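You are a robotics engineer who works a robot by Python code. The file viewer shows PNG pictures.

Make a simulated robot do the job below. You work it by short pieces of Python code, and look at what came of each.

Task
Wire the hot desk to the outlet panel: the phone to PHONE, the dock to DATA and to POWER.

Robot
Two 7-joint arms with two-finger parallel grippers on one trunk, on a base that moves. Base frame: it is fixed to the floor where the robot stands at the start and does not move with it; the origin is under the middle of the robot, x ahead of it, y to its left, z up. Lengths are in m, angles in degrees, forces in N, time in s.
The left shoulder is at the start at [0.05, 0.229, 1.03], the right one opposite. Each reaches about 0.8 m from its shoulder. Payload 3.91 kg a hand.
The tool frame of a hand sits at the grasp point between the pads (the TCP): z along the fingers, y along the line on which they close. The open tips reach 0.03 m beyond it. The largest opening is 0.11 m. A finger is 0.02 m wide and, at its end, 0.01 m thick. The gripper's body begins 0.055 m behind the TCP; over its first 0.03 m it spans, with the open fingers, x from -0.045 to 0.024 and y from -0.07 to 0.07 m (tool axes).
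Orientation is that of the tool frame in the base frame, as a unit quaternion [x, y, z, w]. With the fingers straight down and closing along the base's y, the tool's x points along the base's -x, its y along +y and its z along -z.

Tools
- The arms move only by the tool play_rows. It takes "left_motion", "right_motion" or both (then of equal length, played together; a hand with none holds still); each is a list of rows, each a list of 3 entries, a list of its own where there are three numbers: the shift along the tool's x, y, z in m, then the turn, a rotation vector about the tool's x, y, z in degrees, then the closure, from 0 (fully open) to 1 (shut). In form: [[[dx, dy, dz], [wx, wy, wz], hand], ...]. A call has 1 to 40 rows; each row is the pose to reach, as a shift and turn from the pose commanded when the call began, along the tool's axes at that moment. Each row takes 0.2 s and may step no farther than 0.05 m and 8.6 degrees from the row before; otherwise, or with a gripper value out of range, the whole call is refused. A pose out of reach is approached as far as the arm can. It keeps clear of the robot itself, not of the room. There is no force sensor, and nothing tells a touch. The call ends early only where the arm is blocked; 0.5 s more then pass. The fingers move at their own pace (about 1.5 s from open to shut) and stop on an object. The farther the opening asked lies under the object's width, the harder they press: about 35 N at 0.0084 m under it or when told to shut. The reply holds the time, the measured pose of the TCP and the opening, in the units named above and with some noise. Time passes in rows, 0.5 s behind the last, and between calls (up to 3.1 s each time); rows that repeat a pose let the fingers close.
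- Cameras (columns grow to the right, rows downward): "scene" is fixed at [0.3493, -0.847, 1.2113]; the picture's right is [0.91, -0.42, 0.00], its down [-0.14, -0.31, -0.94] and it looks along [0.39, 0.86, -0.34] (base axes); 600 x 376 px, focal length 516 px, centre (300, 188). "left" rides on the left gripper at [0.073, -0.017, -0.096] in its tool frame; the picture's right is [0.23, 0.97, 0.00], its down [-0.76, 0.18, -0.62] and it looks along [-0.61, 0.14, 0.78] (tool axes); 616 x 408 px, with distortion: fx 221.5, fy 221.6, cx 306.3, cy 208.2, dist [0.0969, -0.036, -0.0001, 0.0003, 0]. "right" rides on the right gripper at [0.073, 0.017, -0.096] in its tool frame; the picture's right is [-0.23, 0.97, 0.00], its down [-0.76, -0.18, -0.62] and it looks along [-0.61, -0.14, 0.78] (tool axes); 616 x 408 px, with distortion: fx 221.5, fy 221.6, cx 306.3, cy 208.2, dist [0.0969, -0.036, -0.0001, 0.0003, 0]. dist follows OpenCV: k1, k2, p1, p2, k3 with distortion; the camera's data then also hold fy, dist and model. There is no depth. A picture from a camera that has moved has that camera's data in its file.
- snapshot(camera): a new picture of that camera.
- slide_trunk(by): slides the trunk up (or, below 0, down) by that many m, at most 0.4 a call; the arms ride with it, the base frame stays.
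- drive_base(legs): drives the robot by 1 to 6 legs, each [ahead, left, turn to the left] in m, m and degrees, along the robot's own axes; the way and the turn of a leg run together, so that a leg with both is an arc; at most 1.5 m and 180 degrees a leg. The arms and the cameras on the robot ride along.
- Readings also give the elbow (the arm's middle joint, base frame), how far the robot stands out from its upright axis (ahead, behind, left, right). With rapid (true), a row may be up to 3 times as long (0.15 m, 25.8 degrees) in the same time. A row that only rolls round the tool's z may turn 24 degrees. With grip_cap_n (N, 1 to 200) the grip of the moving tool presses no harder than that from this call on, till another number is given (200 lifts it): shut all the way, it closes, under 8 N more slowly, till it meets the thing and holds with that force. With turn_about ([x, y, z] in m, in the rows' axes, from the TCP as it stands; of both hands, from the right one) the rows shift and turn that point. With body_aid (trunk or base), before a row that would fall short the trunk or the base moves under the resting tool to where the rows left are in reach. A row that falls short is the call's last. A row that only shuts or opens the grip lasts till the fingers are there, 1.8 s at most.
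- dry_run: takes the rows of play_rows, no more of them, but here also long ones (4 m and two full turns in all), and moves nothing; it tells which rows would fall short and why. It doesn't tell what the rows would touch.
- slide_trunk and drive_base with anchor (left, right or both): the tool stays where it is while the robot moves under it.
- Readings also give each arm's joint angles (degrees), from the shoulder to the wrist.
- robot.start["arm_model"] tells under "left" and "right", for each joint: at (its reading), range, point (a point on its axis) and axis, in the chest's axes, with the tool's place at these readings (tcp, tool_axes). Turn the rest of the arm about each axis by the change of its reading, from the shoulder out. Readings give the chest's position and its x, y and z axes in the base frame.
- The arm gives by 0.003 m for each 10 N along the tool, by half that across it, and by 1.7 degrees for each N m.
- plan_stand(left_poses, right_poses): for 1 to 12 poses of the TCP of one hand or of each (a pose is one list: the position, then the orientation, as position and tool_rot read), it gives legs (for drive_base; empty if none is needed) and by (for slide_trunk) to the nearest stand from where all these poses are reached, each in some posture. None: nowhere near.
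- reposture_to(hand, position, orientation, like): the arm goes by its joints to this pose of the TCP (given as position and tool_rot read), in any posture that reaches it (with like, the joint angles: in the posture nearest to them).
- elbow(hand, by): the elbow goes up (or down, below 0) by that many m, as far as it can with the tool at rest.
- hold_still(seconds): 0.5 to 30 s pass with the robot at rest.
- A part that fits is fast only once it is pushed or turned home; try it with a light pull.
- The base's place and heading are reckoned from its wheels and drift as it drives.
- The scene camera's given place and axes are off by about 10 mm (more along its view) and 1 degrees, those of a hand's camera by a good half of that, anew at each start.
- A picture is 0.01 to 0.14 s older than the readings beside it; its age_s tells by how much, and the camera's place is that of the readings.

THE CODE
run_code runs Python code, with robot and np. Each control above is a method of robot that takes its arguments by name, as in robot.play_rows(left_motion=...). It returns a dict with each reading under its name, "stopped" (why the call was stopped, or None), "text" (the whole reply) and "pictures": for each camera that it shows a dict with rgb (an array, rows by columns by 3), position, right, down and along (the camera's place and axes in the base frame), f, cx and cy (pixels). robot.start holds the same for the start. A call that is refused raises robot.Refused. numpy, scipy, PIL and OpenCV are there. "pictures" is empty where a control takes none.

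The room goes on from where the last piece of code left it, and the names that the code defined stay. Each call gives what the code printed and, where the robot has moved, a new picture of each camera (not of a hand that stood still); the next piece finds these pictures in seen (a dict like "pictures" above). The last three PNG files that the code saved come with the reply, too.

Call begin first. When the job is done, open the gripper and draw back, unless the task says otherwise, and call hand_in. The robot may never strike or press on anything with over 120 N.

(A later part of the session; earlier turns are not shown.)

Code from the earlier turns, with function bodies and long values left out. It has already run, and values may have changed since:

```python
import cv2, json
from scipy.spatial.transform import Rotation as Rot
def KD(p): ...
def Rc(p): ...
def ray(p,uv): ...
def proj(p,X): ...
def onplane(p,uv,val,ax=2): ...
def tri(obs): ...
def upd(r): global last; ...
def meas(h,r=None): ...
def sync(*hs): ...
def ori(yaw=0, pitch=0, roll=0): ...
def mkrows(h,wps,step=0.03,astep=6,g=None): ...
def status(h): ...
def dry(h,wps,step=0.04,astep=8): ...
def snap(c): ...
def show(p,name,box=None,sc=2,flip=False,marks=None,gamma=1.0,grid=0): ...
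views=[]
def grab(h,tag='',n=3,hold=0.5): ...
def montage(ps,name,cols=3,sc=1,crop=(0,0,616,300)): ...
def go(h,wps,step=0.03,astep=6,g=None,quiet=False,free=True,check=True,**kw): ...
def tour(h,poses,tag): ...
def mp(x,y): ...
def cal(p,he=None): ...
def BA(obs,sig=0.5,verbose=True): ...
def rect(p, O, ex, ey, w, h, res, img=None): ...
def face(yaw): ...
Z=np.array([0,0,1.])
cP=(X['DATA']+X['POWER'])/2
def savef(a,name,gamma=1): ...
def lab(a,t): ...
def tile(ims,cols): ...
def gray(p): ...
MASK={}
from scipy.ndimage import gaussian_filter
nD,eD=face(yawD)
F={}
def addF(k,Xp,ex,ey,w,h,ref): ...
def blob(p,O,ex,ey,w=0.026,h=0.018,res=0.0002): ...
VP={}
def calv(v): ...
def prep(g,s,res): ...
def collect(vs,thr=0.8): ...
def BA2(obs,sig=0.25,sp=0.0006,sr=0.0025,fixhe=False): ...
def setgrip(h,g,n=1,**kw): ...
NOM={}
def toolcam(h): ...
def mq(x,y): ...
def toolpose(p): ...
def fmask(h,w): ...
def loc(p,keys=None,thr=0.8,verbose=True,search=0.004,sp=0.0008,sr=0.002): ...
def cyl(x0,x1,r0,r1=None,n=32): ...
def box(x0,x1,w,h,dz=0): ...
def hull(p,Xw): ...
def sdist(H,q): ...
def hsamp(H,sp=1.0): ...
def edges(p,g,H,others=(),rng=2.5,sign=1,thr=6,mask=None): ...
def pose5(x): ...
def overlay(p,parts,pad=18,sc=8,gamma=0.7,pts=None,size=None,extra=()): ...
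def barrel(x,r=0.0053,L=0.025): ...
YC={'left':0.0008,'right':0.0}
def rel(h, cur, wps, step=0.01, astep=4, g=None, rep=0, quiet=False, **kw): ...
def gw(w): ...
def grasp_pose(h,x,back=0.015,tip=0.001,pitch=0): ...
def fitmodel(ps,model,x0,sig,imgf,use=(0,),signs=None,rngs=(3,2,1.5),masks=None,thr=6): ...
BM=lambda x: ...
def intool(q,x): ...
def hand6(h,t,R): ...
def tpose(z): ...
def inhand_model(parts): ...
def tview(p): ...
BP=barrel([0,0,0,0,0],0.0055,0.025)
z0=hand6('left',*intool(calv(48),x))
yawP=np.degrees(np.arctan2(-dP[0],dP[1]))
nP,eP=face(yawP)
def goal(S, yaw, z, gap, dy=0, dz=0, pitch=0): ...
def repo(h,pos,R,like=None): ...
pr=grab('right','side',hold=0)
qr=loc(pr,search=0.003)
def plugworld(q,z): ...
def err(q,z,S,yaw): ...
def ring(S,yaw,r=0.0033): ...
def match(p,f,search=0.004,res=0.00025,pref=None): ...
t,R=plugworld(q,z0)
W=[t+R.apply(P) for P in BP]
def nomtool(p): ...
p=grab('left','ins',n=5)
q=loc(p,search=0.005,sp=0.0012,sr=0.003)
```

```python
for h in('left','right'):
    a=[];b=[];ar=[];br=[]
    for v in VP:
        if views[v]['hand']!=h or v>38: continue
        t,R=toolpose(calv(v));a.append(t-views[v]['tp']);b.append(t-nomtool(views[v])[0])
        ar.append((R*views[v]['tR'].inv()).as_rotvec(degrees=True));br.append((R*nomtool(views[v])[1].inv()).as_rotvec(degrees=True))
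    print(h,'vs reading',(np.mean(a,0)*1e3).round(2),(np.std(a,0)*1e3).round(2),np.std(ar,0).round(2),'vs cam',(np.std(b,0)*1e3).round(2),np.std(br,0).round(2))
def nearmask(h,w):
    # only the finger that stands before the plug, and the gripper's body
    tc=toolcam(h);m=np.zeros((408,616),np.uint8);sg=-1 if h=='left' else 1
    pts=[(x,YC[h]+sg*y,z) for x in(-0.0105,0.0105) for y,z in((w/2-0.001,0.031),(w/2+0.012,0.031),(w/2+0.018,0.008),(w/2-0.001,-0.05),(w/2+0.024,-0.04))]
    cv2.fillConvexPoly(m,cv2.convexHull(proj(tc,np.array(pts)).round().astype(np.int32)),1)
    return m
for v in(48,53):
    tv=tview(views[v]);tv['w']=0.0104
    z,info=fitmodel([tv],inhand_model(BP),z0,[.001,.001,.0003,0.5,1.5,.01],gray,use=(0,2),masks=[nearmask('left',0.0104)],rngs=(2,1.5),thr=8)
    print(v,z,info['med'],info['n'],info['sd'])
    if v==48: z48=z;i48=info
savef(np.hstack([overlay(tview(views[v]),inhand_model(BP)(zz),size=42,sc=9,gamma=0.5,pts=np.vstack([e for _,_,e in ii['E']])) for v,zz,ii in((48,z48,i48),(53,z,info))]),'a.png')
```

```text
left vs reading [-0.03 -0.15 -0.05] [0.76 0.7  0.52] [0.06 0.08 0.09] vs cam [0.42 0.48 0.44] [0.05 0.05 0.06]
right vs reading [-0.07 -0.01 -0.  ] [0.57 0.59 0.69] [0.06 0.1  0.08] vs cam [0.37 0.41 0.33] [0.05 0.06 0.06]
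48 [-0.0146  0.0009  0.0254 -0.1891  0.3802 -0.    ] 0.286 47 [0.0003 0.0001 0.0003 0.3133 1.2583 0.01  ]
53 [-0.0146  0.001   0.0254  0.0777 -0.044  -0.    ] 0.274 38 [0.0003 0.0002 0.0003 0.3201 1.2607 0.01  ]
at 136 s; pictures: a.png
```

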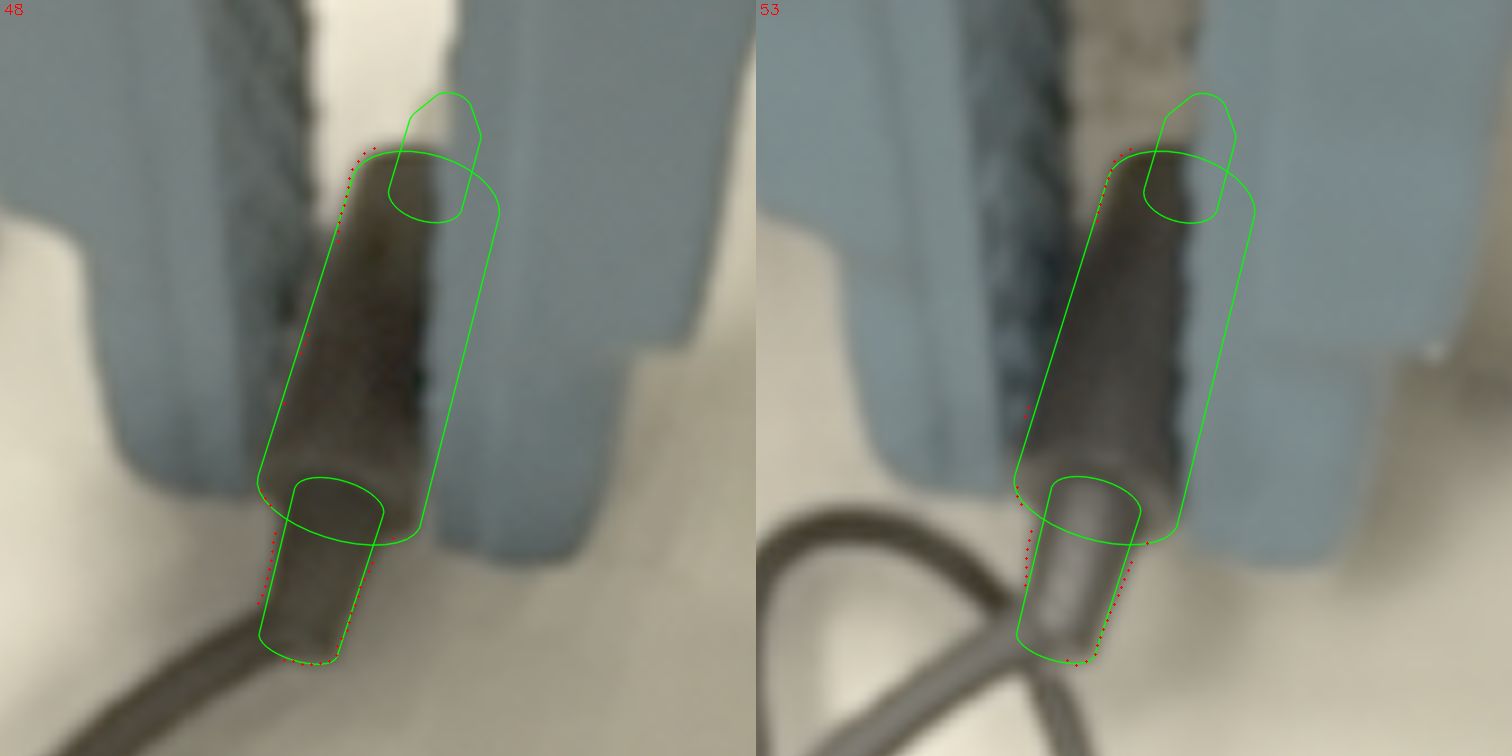

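```python
zk=np.array([-0.0148,0.0009,0.0253,0,0,0])
def look(h,z,S,yaw,keys=None,n=2,verbose=False,thr=0.8):
    p=grab(h,'ins',n=n);q=loc(p,keys=keys,search=0.005,sp=0.0012,sr=0.003,verbose=verbose,thr=thr)
    ok=p['id'] in VP
    if not ok: print('NOT LOCATED')
    e=err(q,z,S,yaw);return q,e,ok
def stepto(h,q,z,S,yaw,gap,dy=0,dz=0,step=0.002,pitch=0,**kw):
    return rel(h,toolpose(q),[goal(S,yaw,z,gap,dy,dz,pitch)],step=step,rep=1,**kw)
SP=F['POWER']['X'].copy()
q,e,ok=look('left',zk,SP,yawP)
for gap in(0.0115,0.0105):
    stepto('left',q,zk,SP,yawP,gap);q,e,ok=look('left',zk,SP,yawP,verbose=True)
def both(q,z,parts,extra,name='a.png',size=42,sc=9,other='right'):
    pr=grab(other,'side',hold=0,n=2);qr=loc(pr,search=0.004,verbose=False)
    t,R=plugworld(q,z);W=[t+R.apply(P) for P in parts]
    savef(np.hstack([overlay(q,W,size=size,sc=sc,gamma=0.6,extra=extra),overlay(qr,W,size=size,sc=sc,extra=extra)]),name)
both(q,zk,BP,[ring(SP,yawP)])
```

```text
gap 14.6 left -0.4 up 0.0 mm | yaw 0.1 pitch 0.4 roll 0.0
left asked [3.3 0.1 0.1] got [3.7 0.2 0.4] rot [-0.2   0.47 -0.46] w 0.0104
view 55 n 5 shift [ 0.36 -1.38 -0.62] rot [-0.06 -0.01 -0.09] rms 0.045 ['DATA', 'FAX', 'FAXt0', 'FAXt1', 'PHONE']
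gap 11.5 left -0.5 up -0.1 mm | yaw -0.4 pitch -0.3 roll -0.3
left asked [0.9 0.2 0.1] got [2.5 0.2 0.1] rot [ 0.56 -0.26  0.34] w 0.0104
view 56 n 5 shift [0.26 0.42 0.18] rot [-0.07 -0.04 -0.02] rms 0.052 ['DATA', 'FAX', 'FAXt0', 'FAXt1', 'PHONE']
gap 10.3 left 0.3 up -0.3 mm | yaw 0.1 pitch -0.2 roll 0.2
at 139 s; pictures: scene, left, a.png
```

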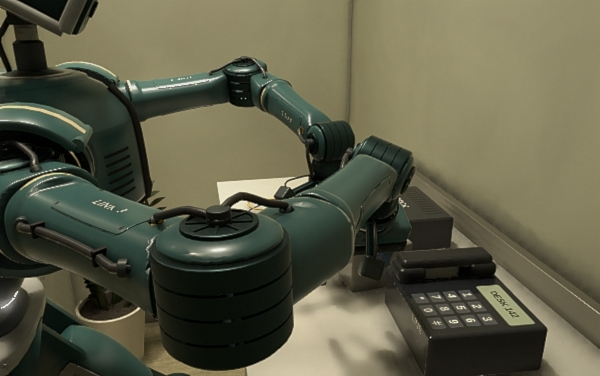

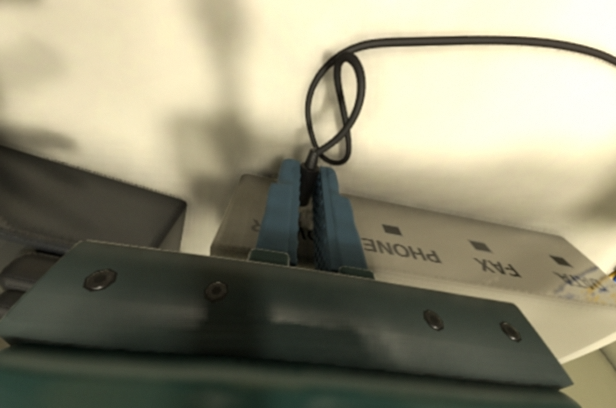

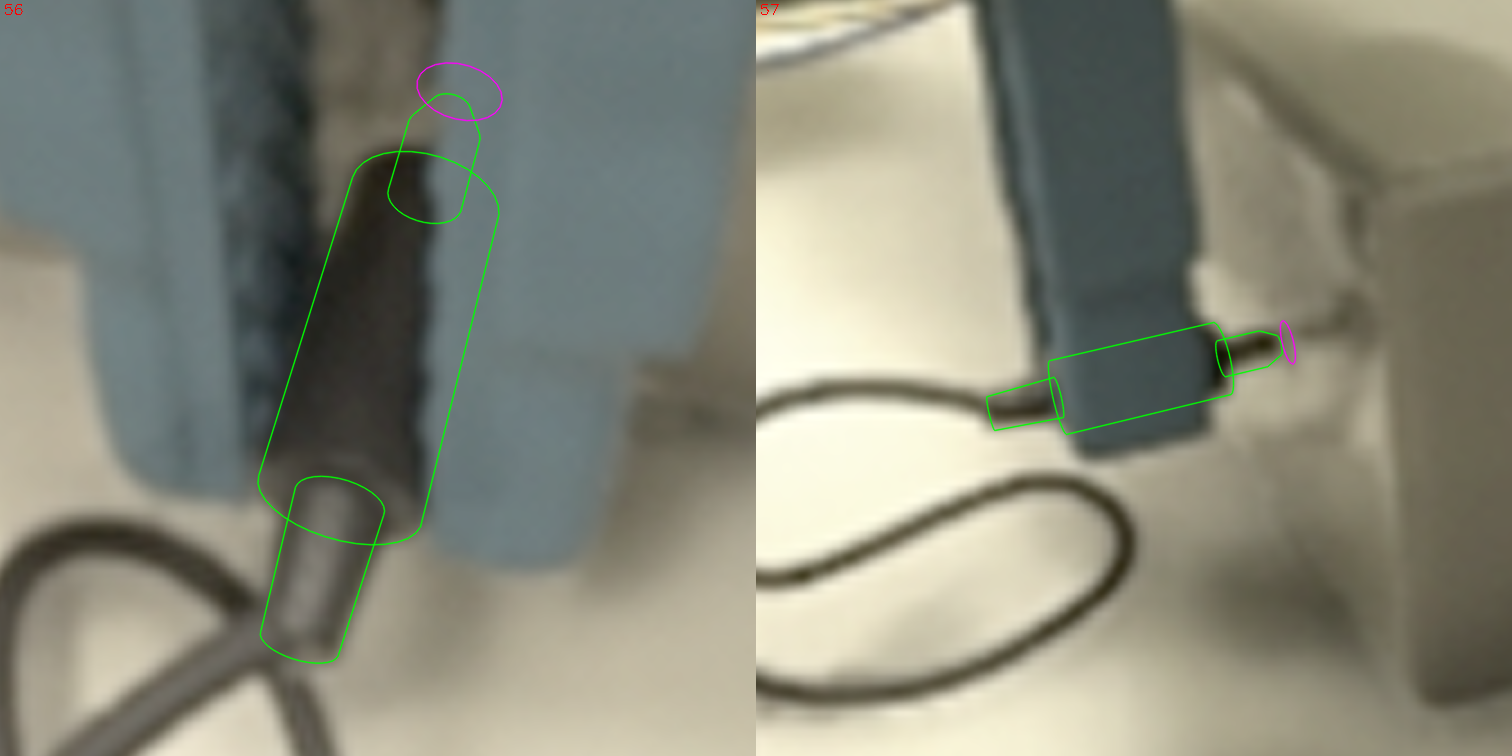

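```python
def nudge(h,yaw,fwd,left=0,up=0,step=0.002,rep=1,R=None,**kw):
    n,e=face(yaw);R=R or meas(h)[1];p0=np.zeros(3)
    return rel(h,(p0,R),[(n*fwd-e*left+Z*up,R)],step=step,rep=rep,**kw)
nudge('left',yawP,0.003,-0.0002,0.0002);q,e,ok=look('left',zk,SP,yawP)
nudge('left',yawP,0.003);q,e,ok=look('left',zk,SP,yawP)
both(q,zk,BP,[ring(SP,yawP)])
```

```text
left asked [ 3.  -0.6  0.2] got [ 2.5 -0.2  0. ] rot [0.01 0.11 0.  ] w 0.0104
gap 8.5 left -0.1 up -0.1 mm | yaw 0.1 pitch -0.1 roll 0.1
left asked [ 3.  -0.4  0. ] got [-0.4 -0.7 -0.7] rot [ 0.01  0.11 -0.11] w 0.0104
gap 7.0 left -0.2 up -0.1 mm | yaw -0.0 pitch -0.2 roll 0.1
at 142 s; pictures: scene, left, a.png
```

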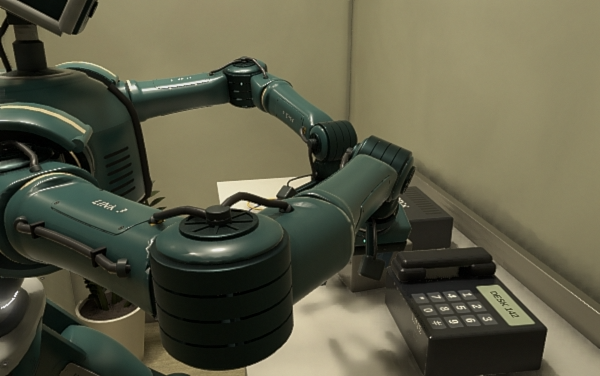

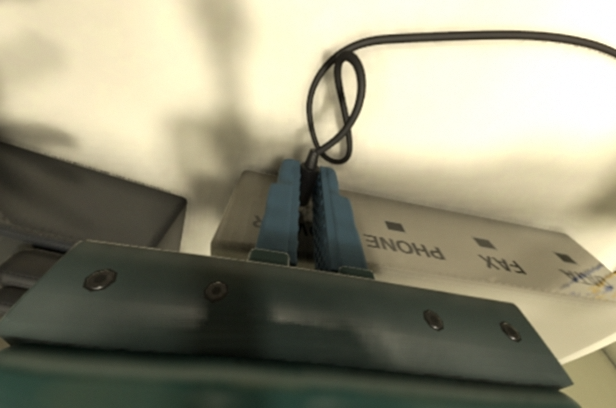

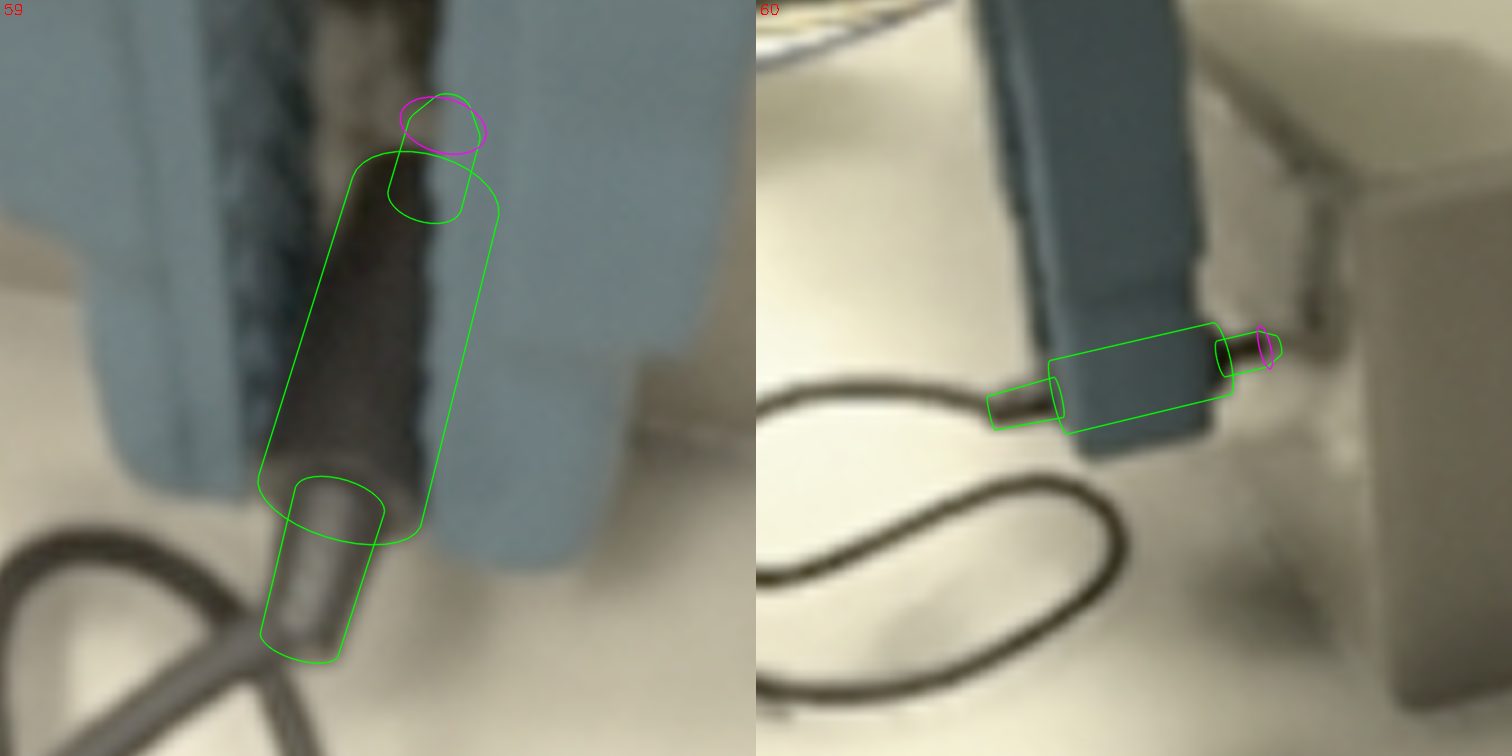

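```python
for i in range(2):
    r=nudge('left',yawP,0.0025);q,e,ok=look('left',zk,SP,yawP,verbose=True);print(r['robot x, y, heading'],r['chest position'])
both(q,zk,BP,[ring(SP,yawP)])
```

```text
left asked [ 2.5 -0.3  0. ] got [ 2.6 -0.1 -0.5] rot [-0.1   0.24  0.11] w 0.0104
view 61 n 6 shift [-0.41  1.46  0.16] rot [-0.03 -0.02 -0.23] rms 0.072 ['DATA', 'FAX', 'FAXt0', 'FAXt1', 'PHONE', 'PHONEt0']
gap 5.6 left 0.1 up -0.4 mm | yaw -0.3 pitch -0.3 roll 0.2
[0.2773, -0.0508, -10.4] [0.2787, -0.0502, 1.0327]
left asked [ 2.5 -0.3  0. ] got [ 2.1 -1.1  0.5] rot [-0.    0.   -0.11] w 0.0104
view 62 n 6 shift [-2.25  2.26 -0.18] rot [ 0.02  0.01 -0.61] rms 0.122 ['DATA', 'FAX', 'FAXt0', 'FAXt1', 'PHONE', 'PHONEt0']
gap 4.7 left 0.6 up -0.8 mm | yaw -0.8 pitch -0.4 roll 0.1
[0.2773, -0.0509, -10.4] [0.2787, -0.0503, 1.0327]
at 144 s; pictures: scene, left, a.png
```

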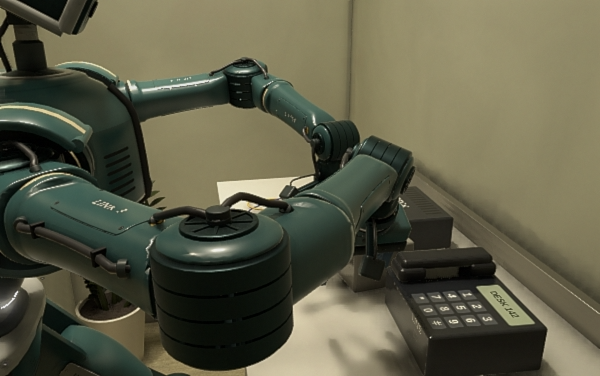

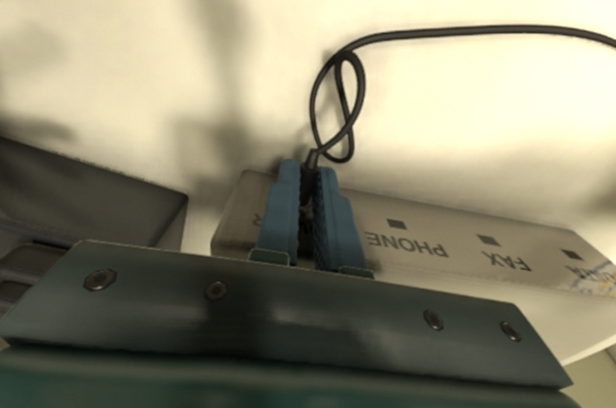

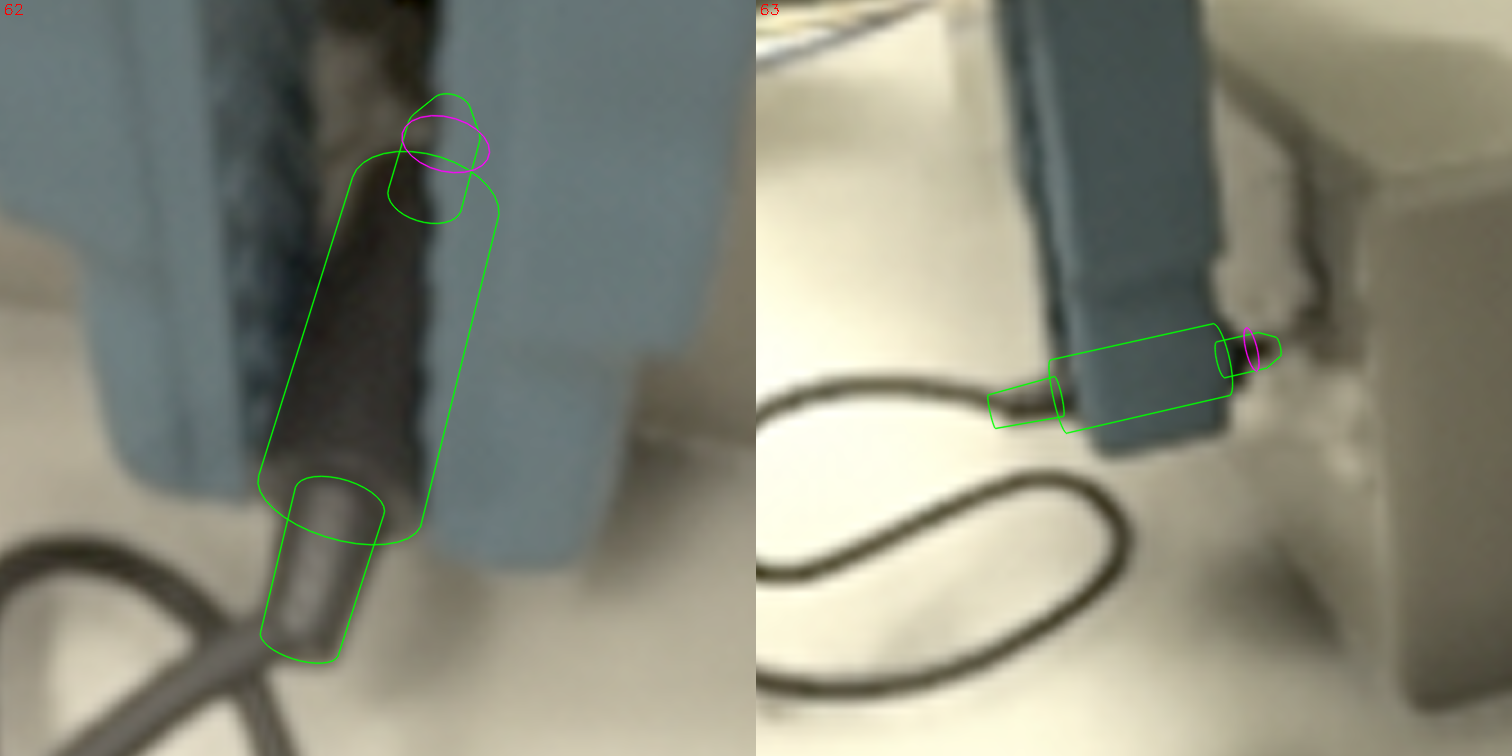

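```python
ims=[lab(cv2.resize(np.ascontiguousarray(views[v]['rgb'][150:240,250:340][::-1,::-1]),None,fx=8,fy=8,interpolation=cv2.INTER_CUBIC),v) for v in(57,60,63)]
d=gray(views[63])-gray(views[57]);d=cv2.resize(np.ascontiguousarray(d[150:240,250:340][::-1,::-1]),None,fx=8,fy=8,interpolation=cv2.INTER_CUBIC)
ims.append(np.repeat(np.clip(128+3*d,0,255).astype(np.uint8)[...,None],3,2))
savef(tile(ims,2),'a.png',0.8)
# phone edge seen by left camera as a fixed reference
for v in(56,58,59,61,62): print(v,views[v]['tp'],nomtool(views[v])[0])
```

```text
56 [ 0.7135 -0.1515  0.8261] [ 0.7132 -0.1518  0.8242]
58 [ 0.7161 -0.1517  0.8261] [ 0.7151 -0.1511  0.8252]
59 [ 0.7157 -0.1524  0.8254] [ 0.716  -0.1527  0.8248]
61 [ 0.7184 -0.1525  0.8249] [ 0.7187 -0.1533  0.8242]
62 [ 0.7205 -0.1536  0.8254] [ 0.7215 -0.1533  0.8242]
at 144 s; pictures: a.png
```

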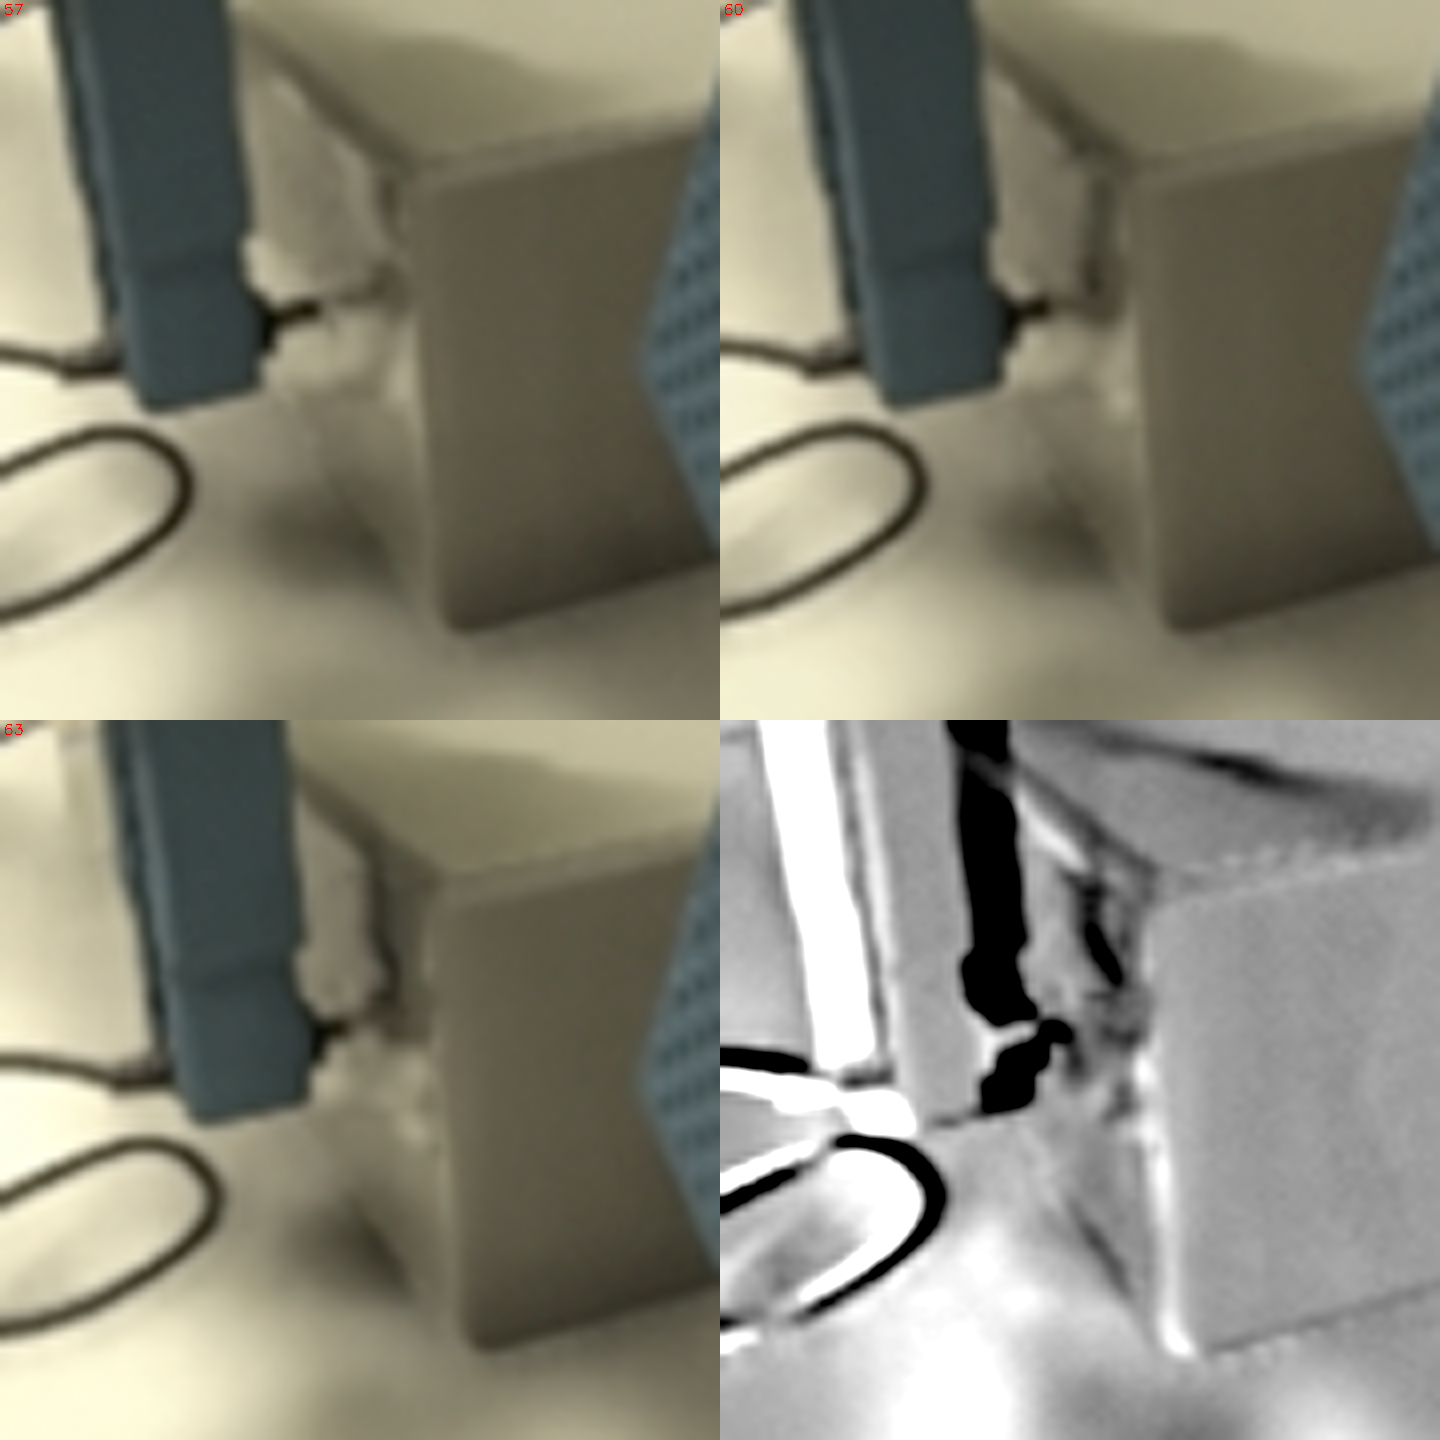

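```python
cP=(F['DATA']['X']+F['POWER']['X'])/2
def gridim(a,res,step=0.02):
    a=np.ascontiguousarray(a);h,w=a.shape[:2];k=step/res
    for i in range(-30,31):
        for j in range(-30,31):
            cv2.circle(a,(int(round((w-1)/2+i*k)),int(round((h-1)/2+j*k))),2 if(i==0 or j==0) else 1,(255,0,0),-1)
    return a
O=cP+nP*0.1;O[2]=0.838
savef(tile([lab(gridim(rect(calv(v),O,eP,nP,0.36,0.24,0.0005)[0],0.0005),v) for v in(0,4,26,29)],2),'a.png',0.8)
dD=F['DPWt']['X']-F['NETt']['X'];dv=F['vent00']['X']-F['vent20']['X'];print(np.degrees(np.arctan2(-dD[0],dD[1])),np.degrees(np.arctan2(-dv[0],dv[1])))
dk=F['key00']['X']+F['key03']['X']-F['key20']['X']-F['key23']['X'];print(np.degrees(np.arctan2(-dk[0],dk[1])))
cD=(F['DPWt']['X']+F['NETt']['X'])/2;O=cD+nD*0.06;O[2]=0.828
savef(tile([lab(gridim(rect(calv(v),O,eD,nD,0.3,0.24,0.0005)[0],0.0005),v) for v in(0,4,26,2)],2),'b.png',0.7)
```

```text
-14.37779049423153 -14.360347052436788
-16.03133183289605
at 144 s; pictures: a.png, b.png
```

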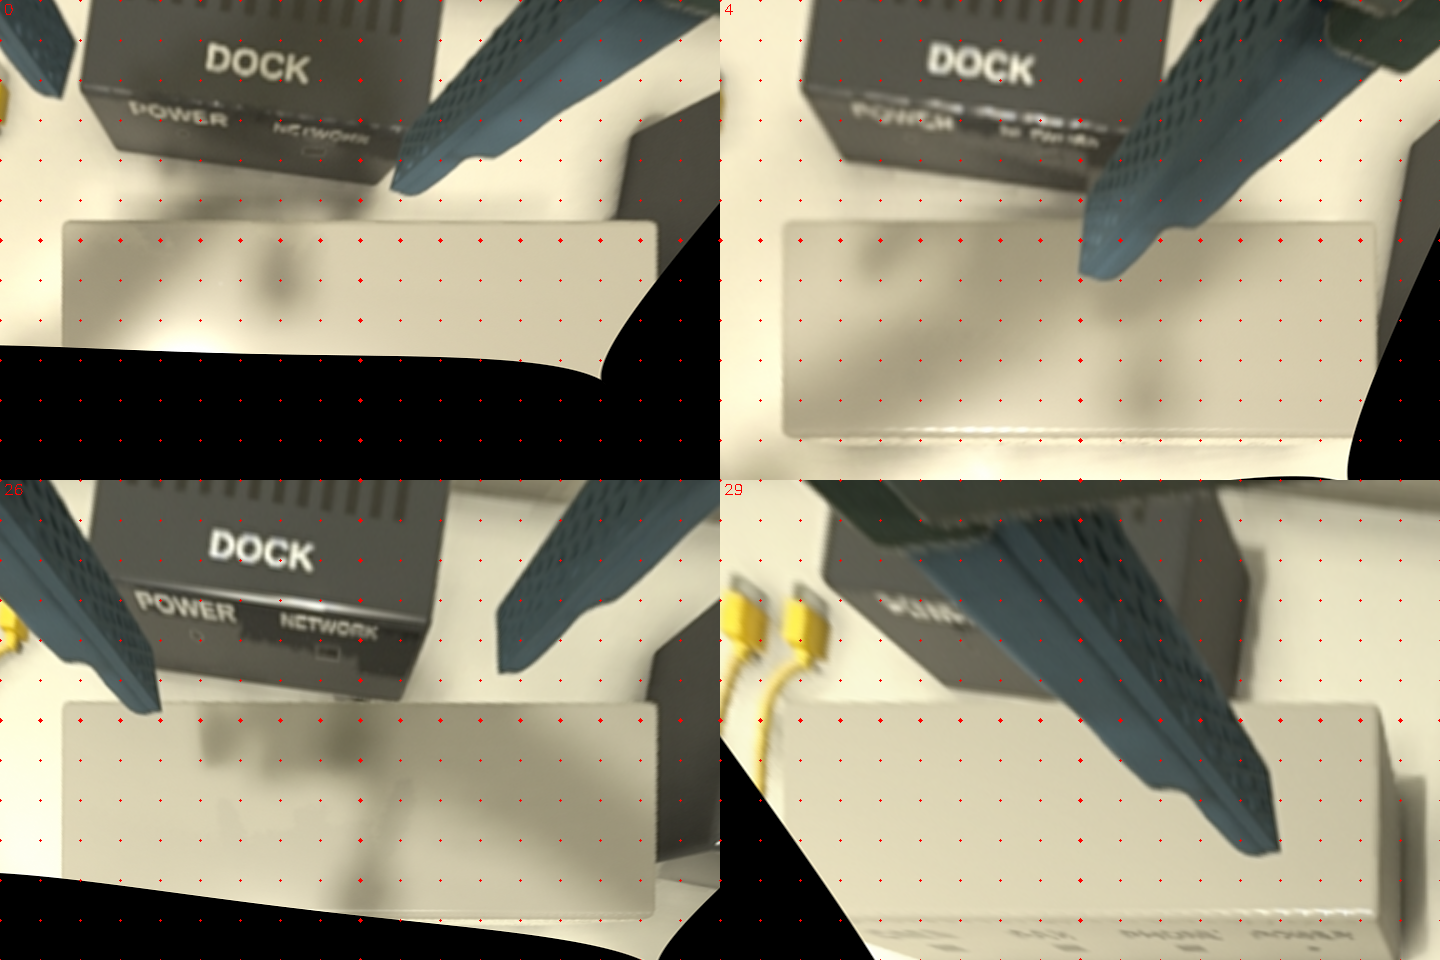

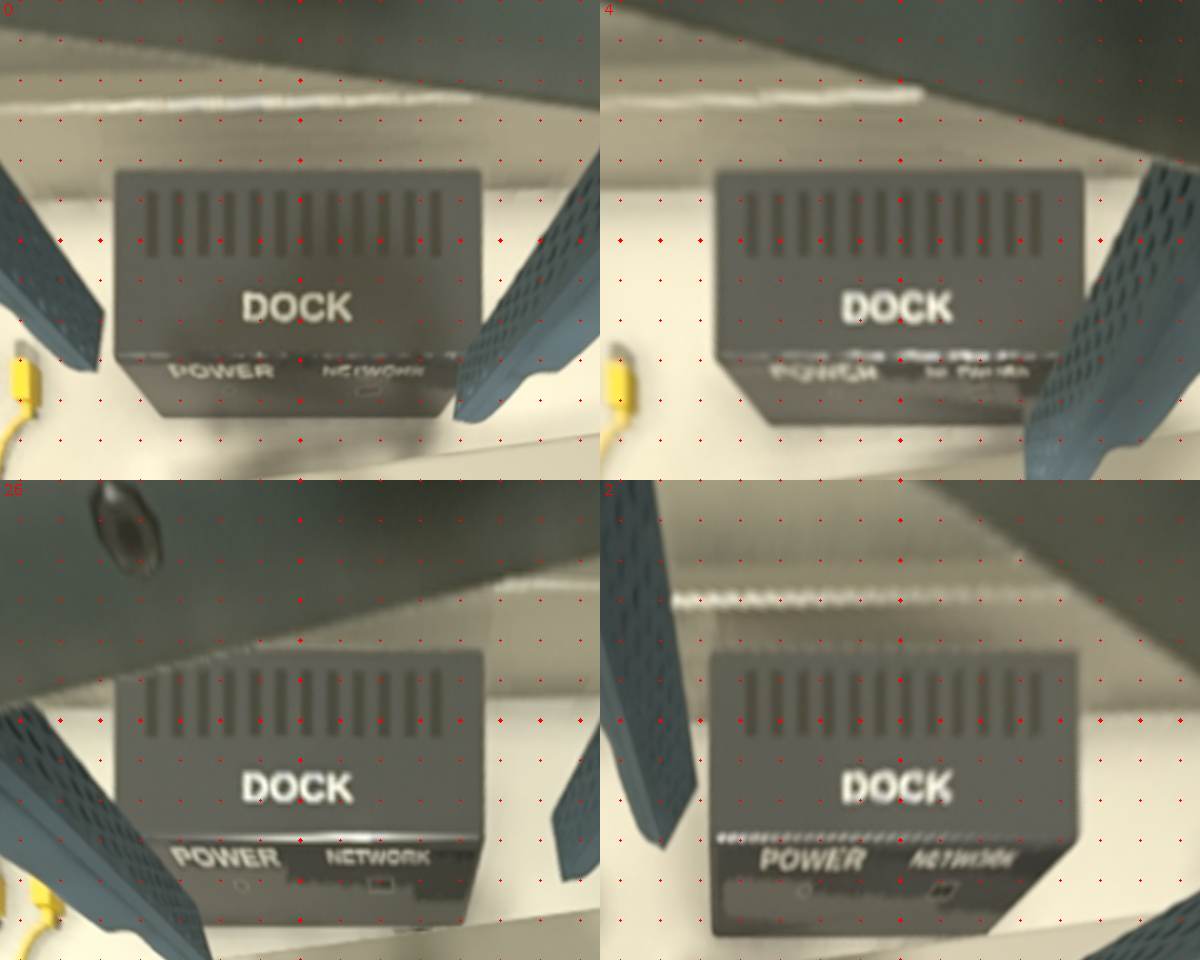

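```python
nudge('left',yawP,-0.0015)
go('right',[((0.68,-0.36,0.95),ori(85,10))])
setgrip('right',1.0)
Bk=SP+nP*(0.109+0.0025+0.010+0.006)+eP*0.005
Rb=ori(yawP+180,0,-15)
print(Rb.apply([0,0,1]))
tipw=np.r_[Bk[:2],0.87]
wps=[((0.78,-0.36,0.96),ori(140,0,-5)),(tipw-Rb.apply([0,0,0.03])+[0,-0.06,0.04],Rb),(tipw-Rb.apply([0,0,0.03]),Rb)]
sync('right');print(dry('right',wps))
```

```text
left asked [-1.5  0.2  0. ] got [0. 0. 0.] rot [-0.01 -0.23  0.11] w 0.0104
right t 145.8 pos [ 0.6806 -0.3613  0.9489] err mm [ 0.6 -1.3 -1.1] rot err [ 0.2 -0.1 -0. ] w 0.0698 J [109.1, 54.9, -95.5, 101.2, -69.5, 90.9, 131.9]
right width 0.0003 None
[ 0.0306  0.257  -0.9659]
every row is in reach
at 147 s; pictures: scene, right
```

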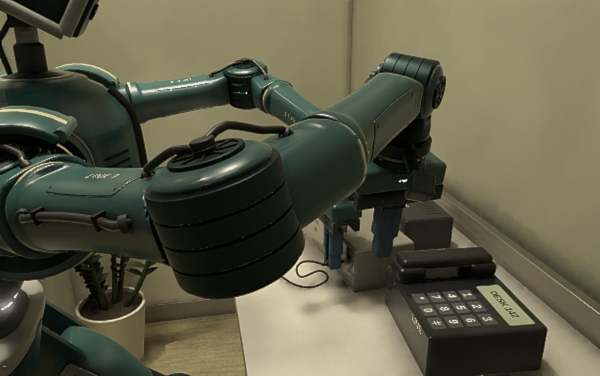

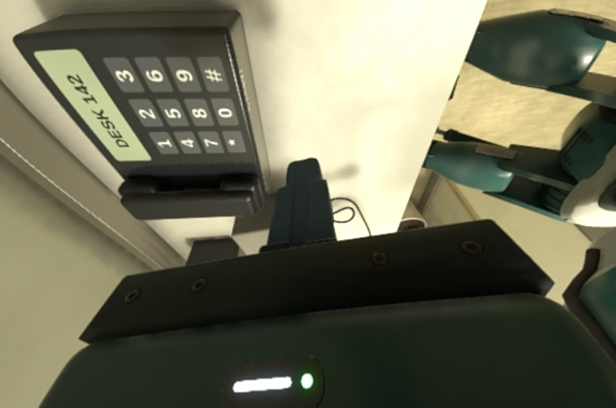

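```python
Rb=ori(yawP+180,0,-5)
wps=[((0.78,-0.36,0.97),ori(140,0,-5)),(tipw-Rb.apply([0,0,0.03])+[0,-0.08,0.06],Rb),(tipw-Rb.apply([0,0,0.03]),Rb)]
go('right',wps,step=0.02)
pr=grab('right','brace');qr=cal(pr)
O=cP+nP*0.1+eP*0.1;O[2]=0.838
savef(gridim(rect(qr,O,eP,nP,0.24,0.24,0.0003)[0],0.0003),'a.png',0.8)
```

```text
right t 151.7 pos [ 0.8622 -0.1754  0.9014] err mm [-2.   1.1  1.5] rot err [-0.3 -0.1  0.5] w 0.0003 J [96.9, 1.3, -91.7, 42.2, -80.5, 91.1, 37.2]
at 152 s; pictures: scene, right, a.png
```

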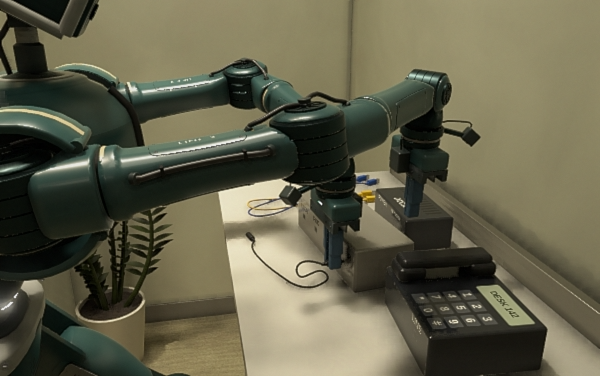

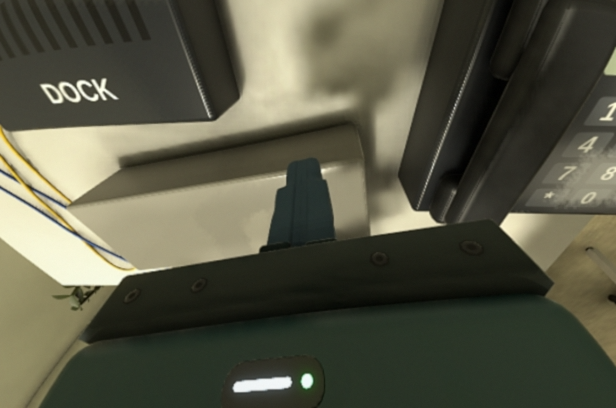

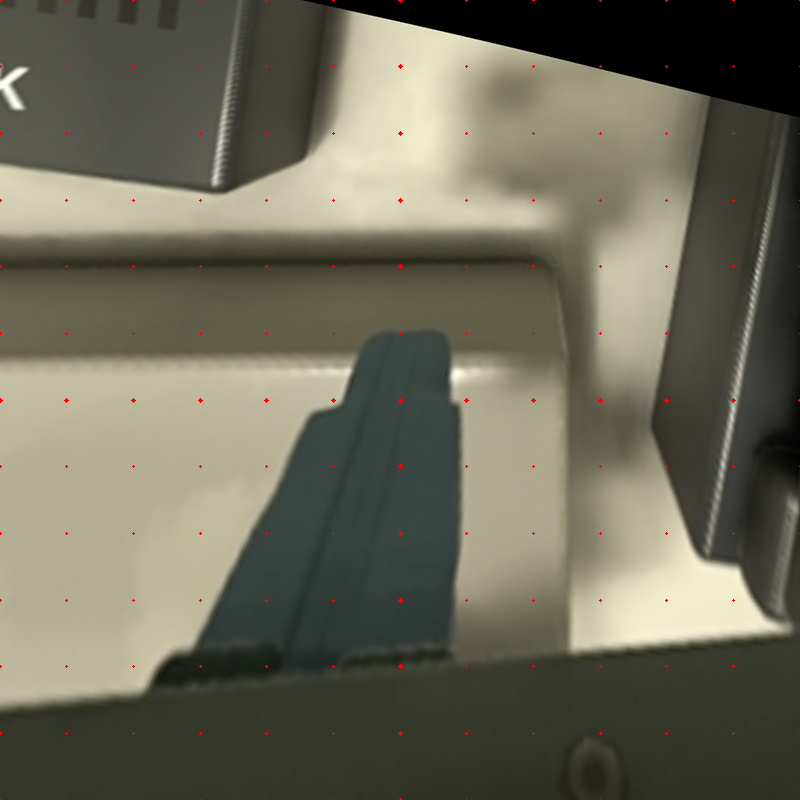

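```python
def depthP(h,p):
    t,R=toolpose(cal(p));tip=t+R.apply([0,0,0.03]);return (tip-cP)@nP,(tip-cP)@eP,tip[2]
print(depthP('right',pr))
nudge('right',yawP,0.001,0,-0.055,step=0.01)
pr=grab('right','brace');print(depthP('right',pr))
savef(gridim(rect(cal(pr),O,eP,nP,0.16,0.16,0.0002)[0],0.0002,0.01),'a.png',0.8)
```

```text
(np.float64(0.12685221213061335), np.float64(0.10897816314351153), np.float64(0.8707318725493121))
right asked [  1.   -0.1 -55. ] got [  1.9  -0.4 -56.8] rot [0. 0. 0.] w 0.0003
(np.float64(0.12686447683881388), np.float64(0.1087981188001857), np.float64(0.8158052026183292))
at 154 s; pictures: scene, right, a.png
```

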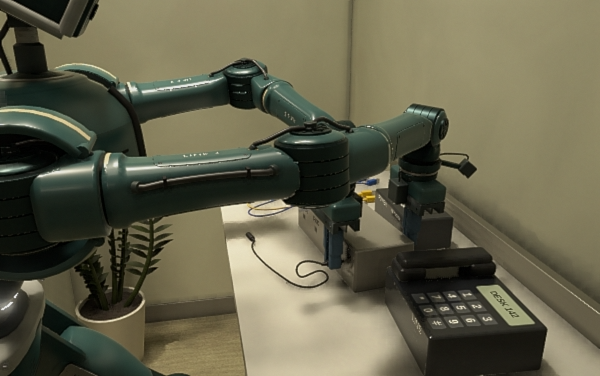

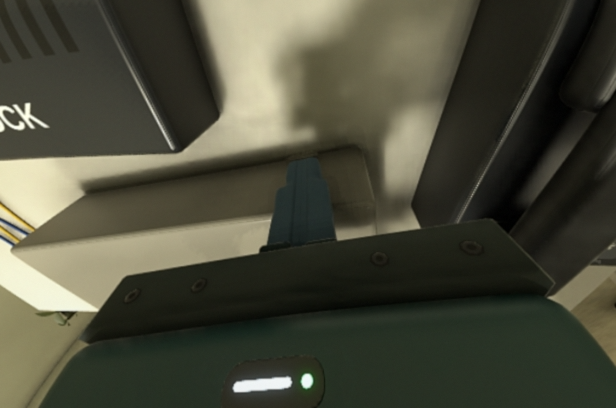

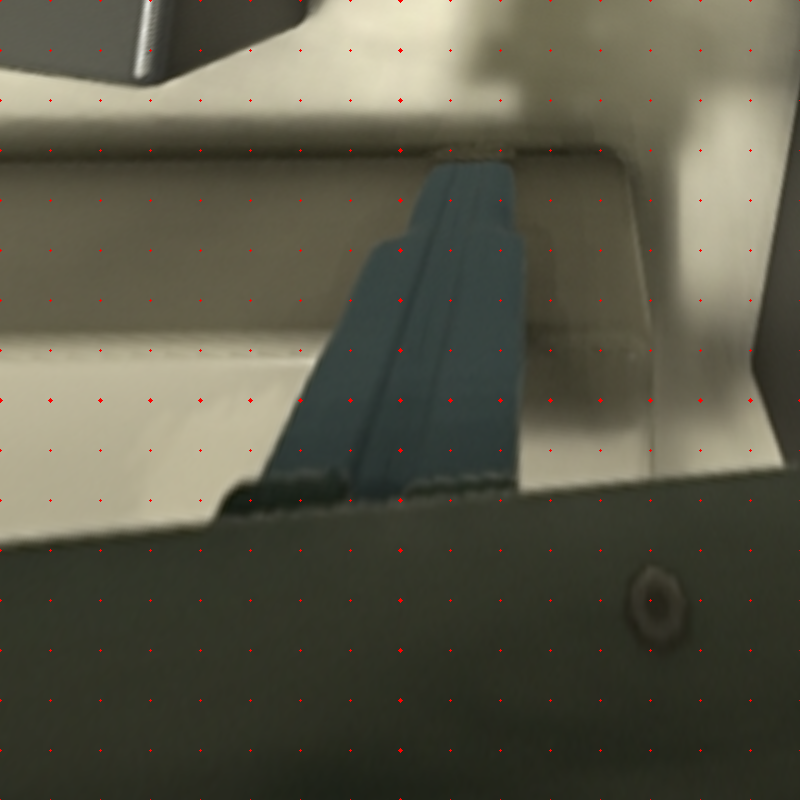

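```python
nudge('right',yawP,-0.0055)
q,e,ok=look('left',zk,SP,yawP,verbose=True)
def rlook(): 
    pr=grab('right','brace',hold=0,n=1);print('   right',np.round(depthP('right',pr),4));return pr
rlook()
def loc2(p,keys,**kw): return loc(p,keys=keys,search=0.006,sp=0.003,sr=0.003,**kw)
for i in range(3):
    r=nudge('left',yawP,0.0025);q,e,ok=look('left',zk,SP,yawP,verbose=True);rlook()
t,R=plugworld(q,zk);savef(overlay(q,[t+R.apply(P) for P in BP],size=42,sc=9,gamma=0.6,extra=[ring(SP,yawP)]),'a.png')
```

```text
right asked [-5.5  0.7  0. ] got [-4.   1.6  0.2] rot [-0.13 -0.33 -0.13] w 0.0003
view 66 n 6 shift [-1.93  2.01 -1.22] rot [ 0.06  0.02 -0.62] rms 0.087 ['DATA', 'FAX', 'FAXt0', 'FAXt1', 'PHONE', 'PHONEt0']
gap 4.9 left 0.4 up -0.6 mm | yaw -0.7 pitch -0.3 roll 0.1
   right [0.1241 0.1091 0.8151]
left asked [ 2.5 -0.3  0. ] got [0.3 0.  0.1] rot [-0.1   0.24 -0.11] w 0.0104
view 68 n 6 shift [-2.35  2.4  -1.16] rot [ 0.01  0.03 -0.58] rms 0.099 ['DATA', 'FAX', 'FAXt0', 'FAXt1', 'PHONE', 'PHONEt0']
gap 4.7 left 0.4 up -0.5 mm | yaw -0.8 pitch -0.5 roll 0.1
   right [0.124  0.1091 0.8151]
left asked [ 2.5 -0.3  0. ] got [ 1.2  0.4 -1.4] rot [ 0.13  0.22 -0.  ] w 0.0104
view 70 n 6 shift [-1.88  2.31 -0.64] rot [-0.01  0.   -0.62] rms 0.095 ['DATA', 'FAX', 'FAXt0', 'FAXt1', 'PHONE', 'PHONEt0']
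gap 3.5 left 0.4 up -0.6 mm | yaw -0.9 pitch -0.7 roll 0.2
   right [0.123  0.1092 0.8151]
left asked [ 2.5 -0.3  0. ] got [ 3.4 -1.2  1.9] rot [-0.13 -0.22  0.  ] w 0.0104
view 72 n 6 shift [-1.8   2.23  0.41] rot [-0.01  0.01 -0.58] rms 0.109 ['DATA', 'FAX', 'FAXt0', 'FAXt1', 'PHONE', 'PHONEt0']
gap -0.5 left 0.5 up -0.8 mm | yaw -0.8 pitch -0.5 roll 0.1
   right [0.1229 0.1093 0.8151]
at 159 s; pictures: scene, right, left, a.png
```

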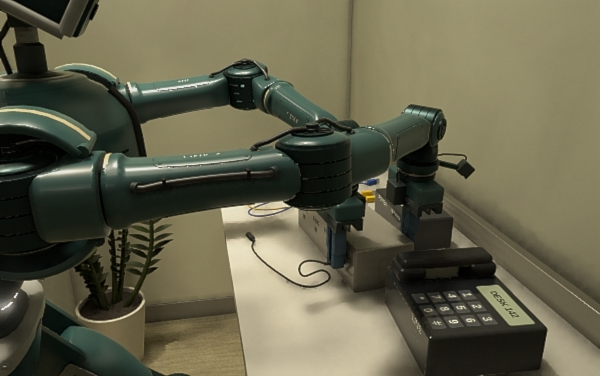

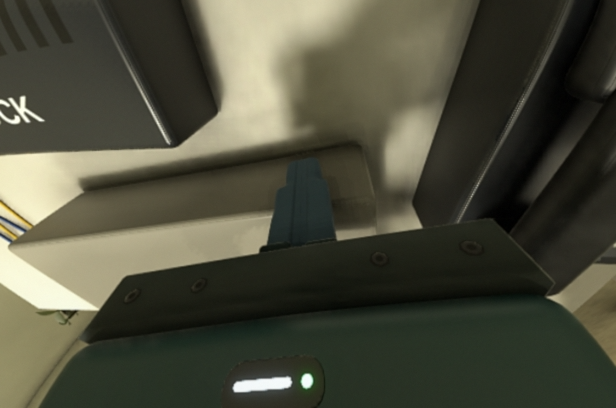

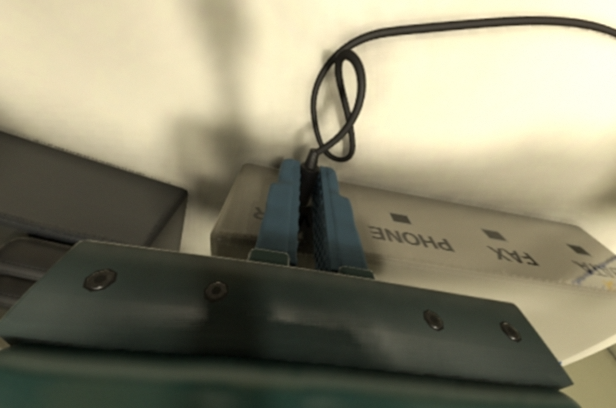

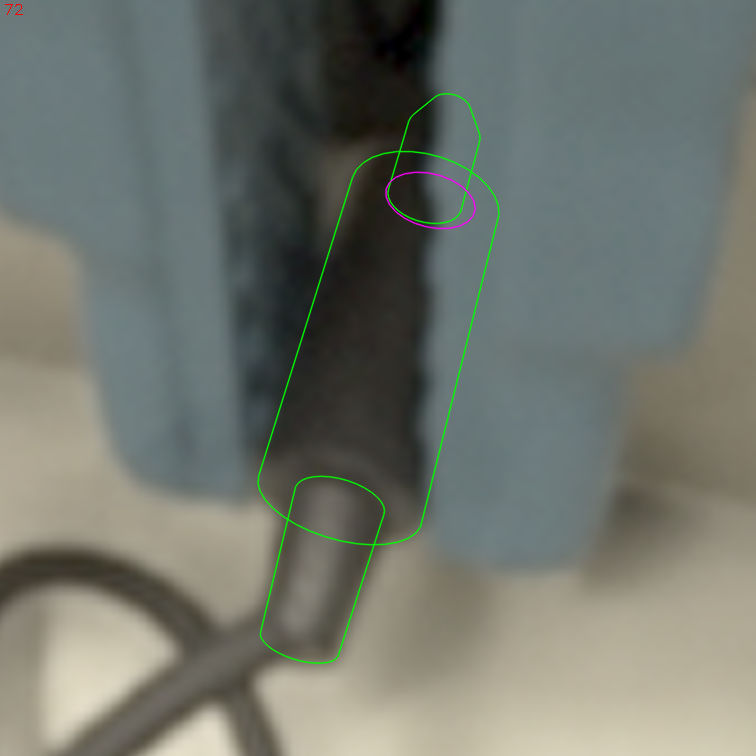

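```python
r=nudge('left',yawP,0.001);q,e,ok=look('left',zk,SP,yawP)
for d in(-0.003,-0.002,-0.0015):
    r=nudge('left',yawP,d);q,e,ok=look('left',zk,SP,yawP,verbose=True)
```

```text
left asked [ 1.  -0.1  0. ] got [ 0.2 -0.1  0.1] rot [0.13 0.22 0.11] w 0.0104
gap -0.5 left 0.4 up -0.7 mm | yaw -0.8 pitch -0.7 roll 0.2
left asked [-3.   0.4  0. ] got [-0.4  0.2 -0.1] rot [-0.14 -0.34 -0.11] w 0.0104
view 75 n 6 shift [-1.13  3.15 -0.15] rot [ 0.02  0.02 -0.62] rms 0.087 ['DATA', 'FAX', 'FAXt0', 'FAXt1', 'PHONE', 'PHONEt0']
gap -0.4 left 0.3 up -0.4 mm | yaw -0.8 pitch -0.2 roll -0.0
left asked [-2.   0.2  0. ] got [ 0.1  0.6 -1.2] rot [ 0.09 -0.35 -0.  ] w 0.0104
view 76 n 6 shift [-1.55  1.53 -0.37] rot [ 0.03  0.02 -0.33] rms 0.086 ['DATA', 'FAX', 'FAXt0', 'FAXt1', 'PHONE', 'PHONEt0']
gap -0.6 left 0.4 up -0.7 mm | yaw -0.5 pitch 0.0 roll 0.1
left asked [-1.5  0.2  0. ] got [-0.5  0.2  0. ] rot [-0.11  0.01  0.23] w 0.0104
view 77 n 6 shift [-1.35  1.59 -1.19] rot [-0.05  0.03 -0.3 ] rms 0.06 ['DATA', 'FAX', 'FAXt0', 'FAXt1', 'PHONE', 'PHONEt0']
gap -0.2 left 0.2 up -0.3 mm | yaw -0.4 pitch 0.1 roll -0.1
at 164 s; pictures: scene
```

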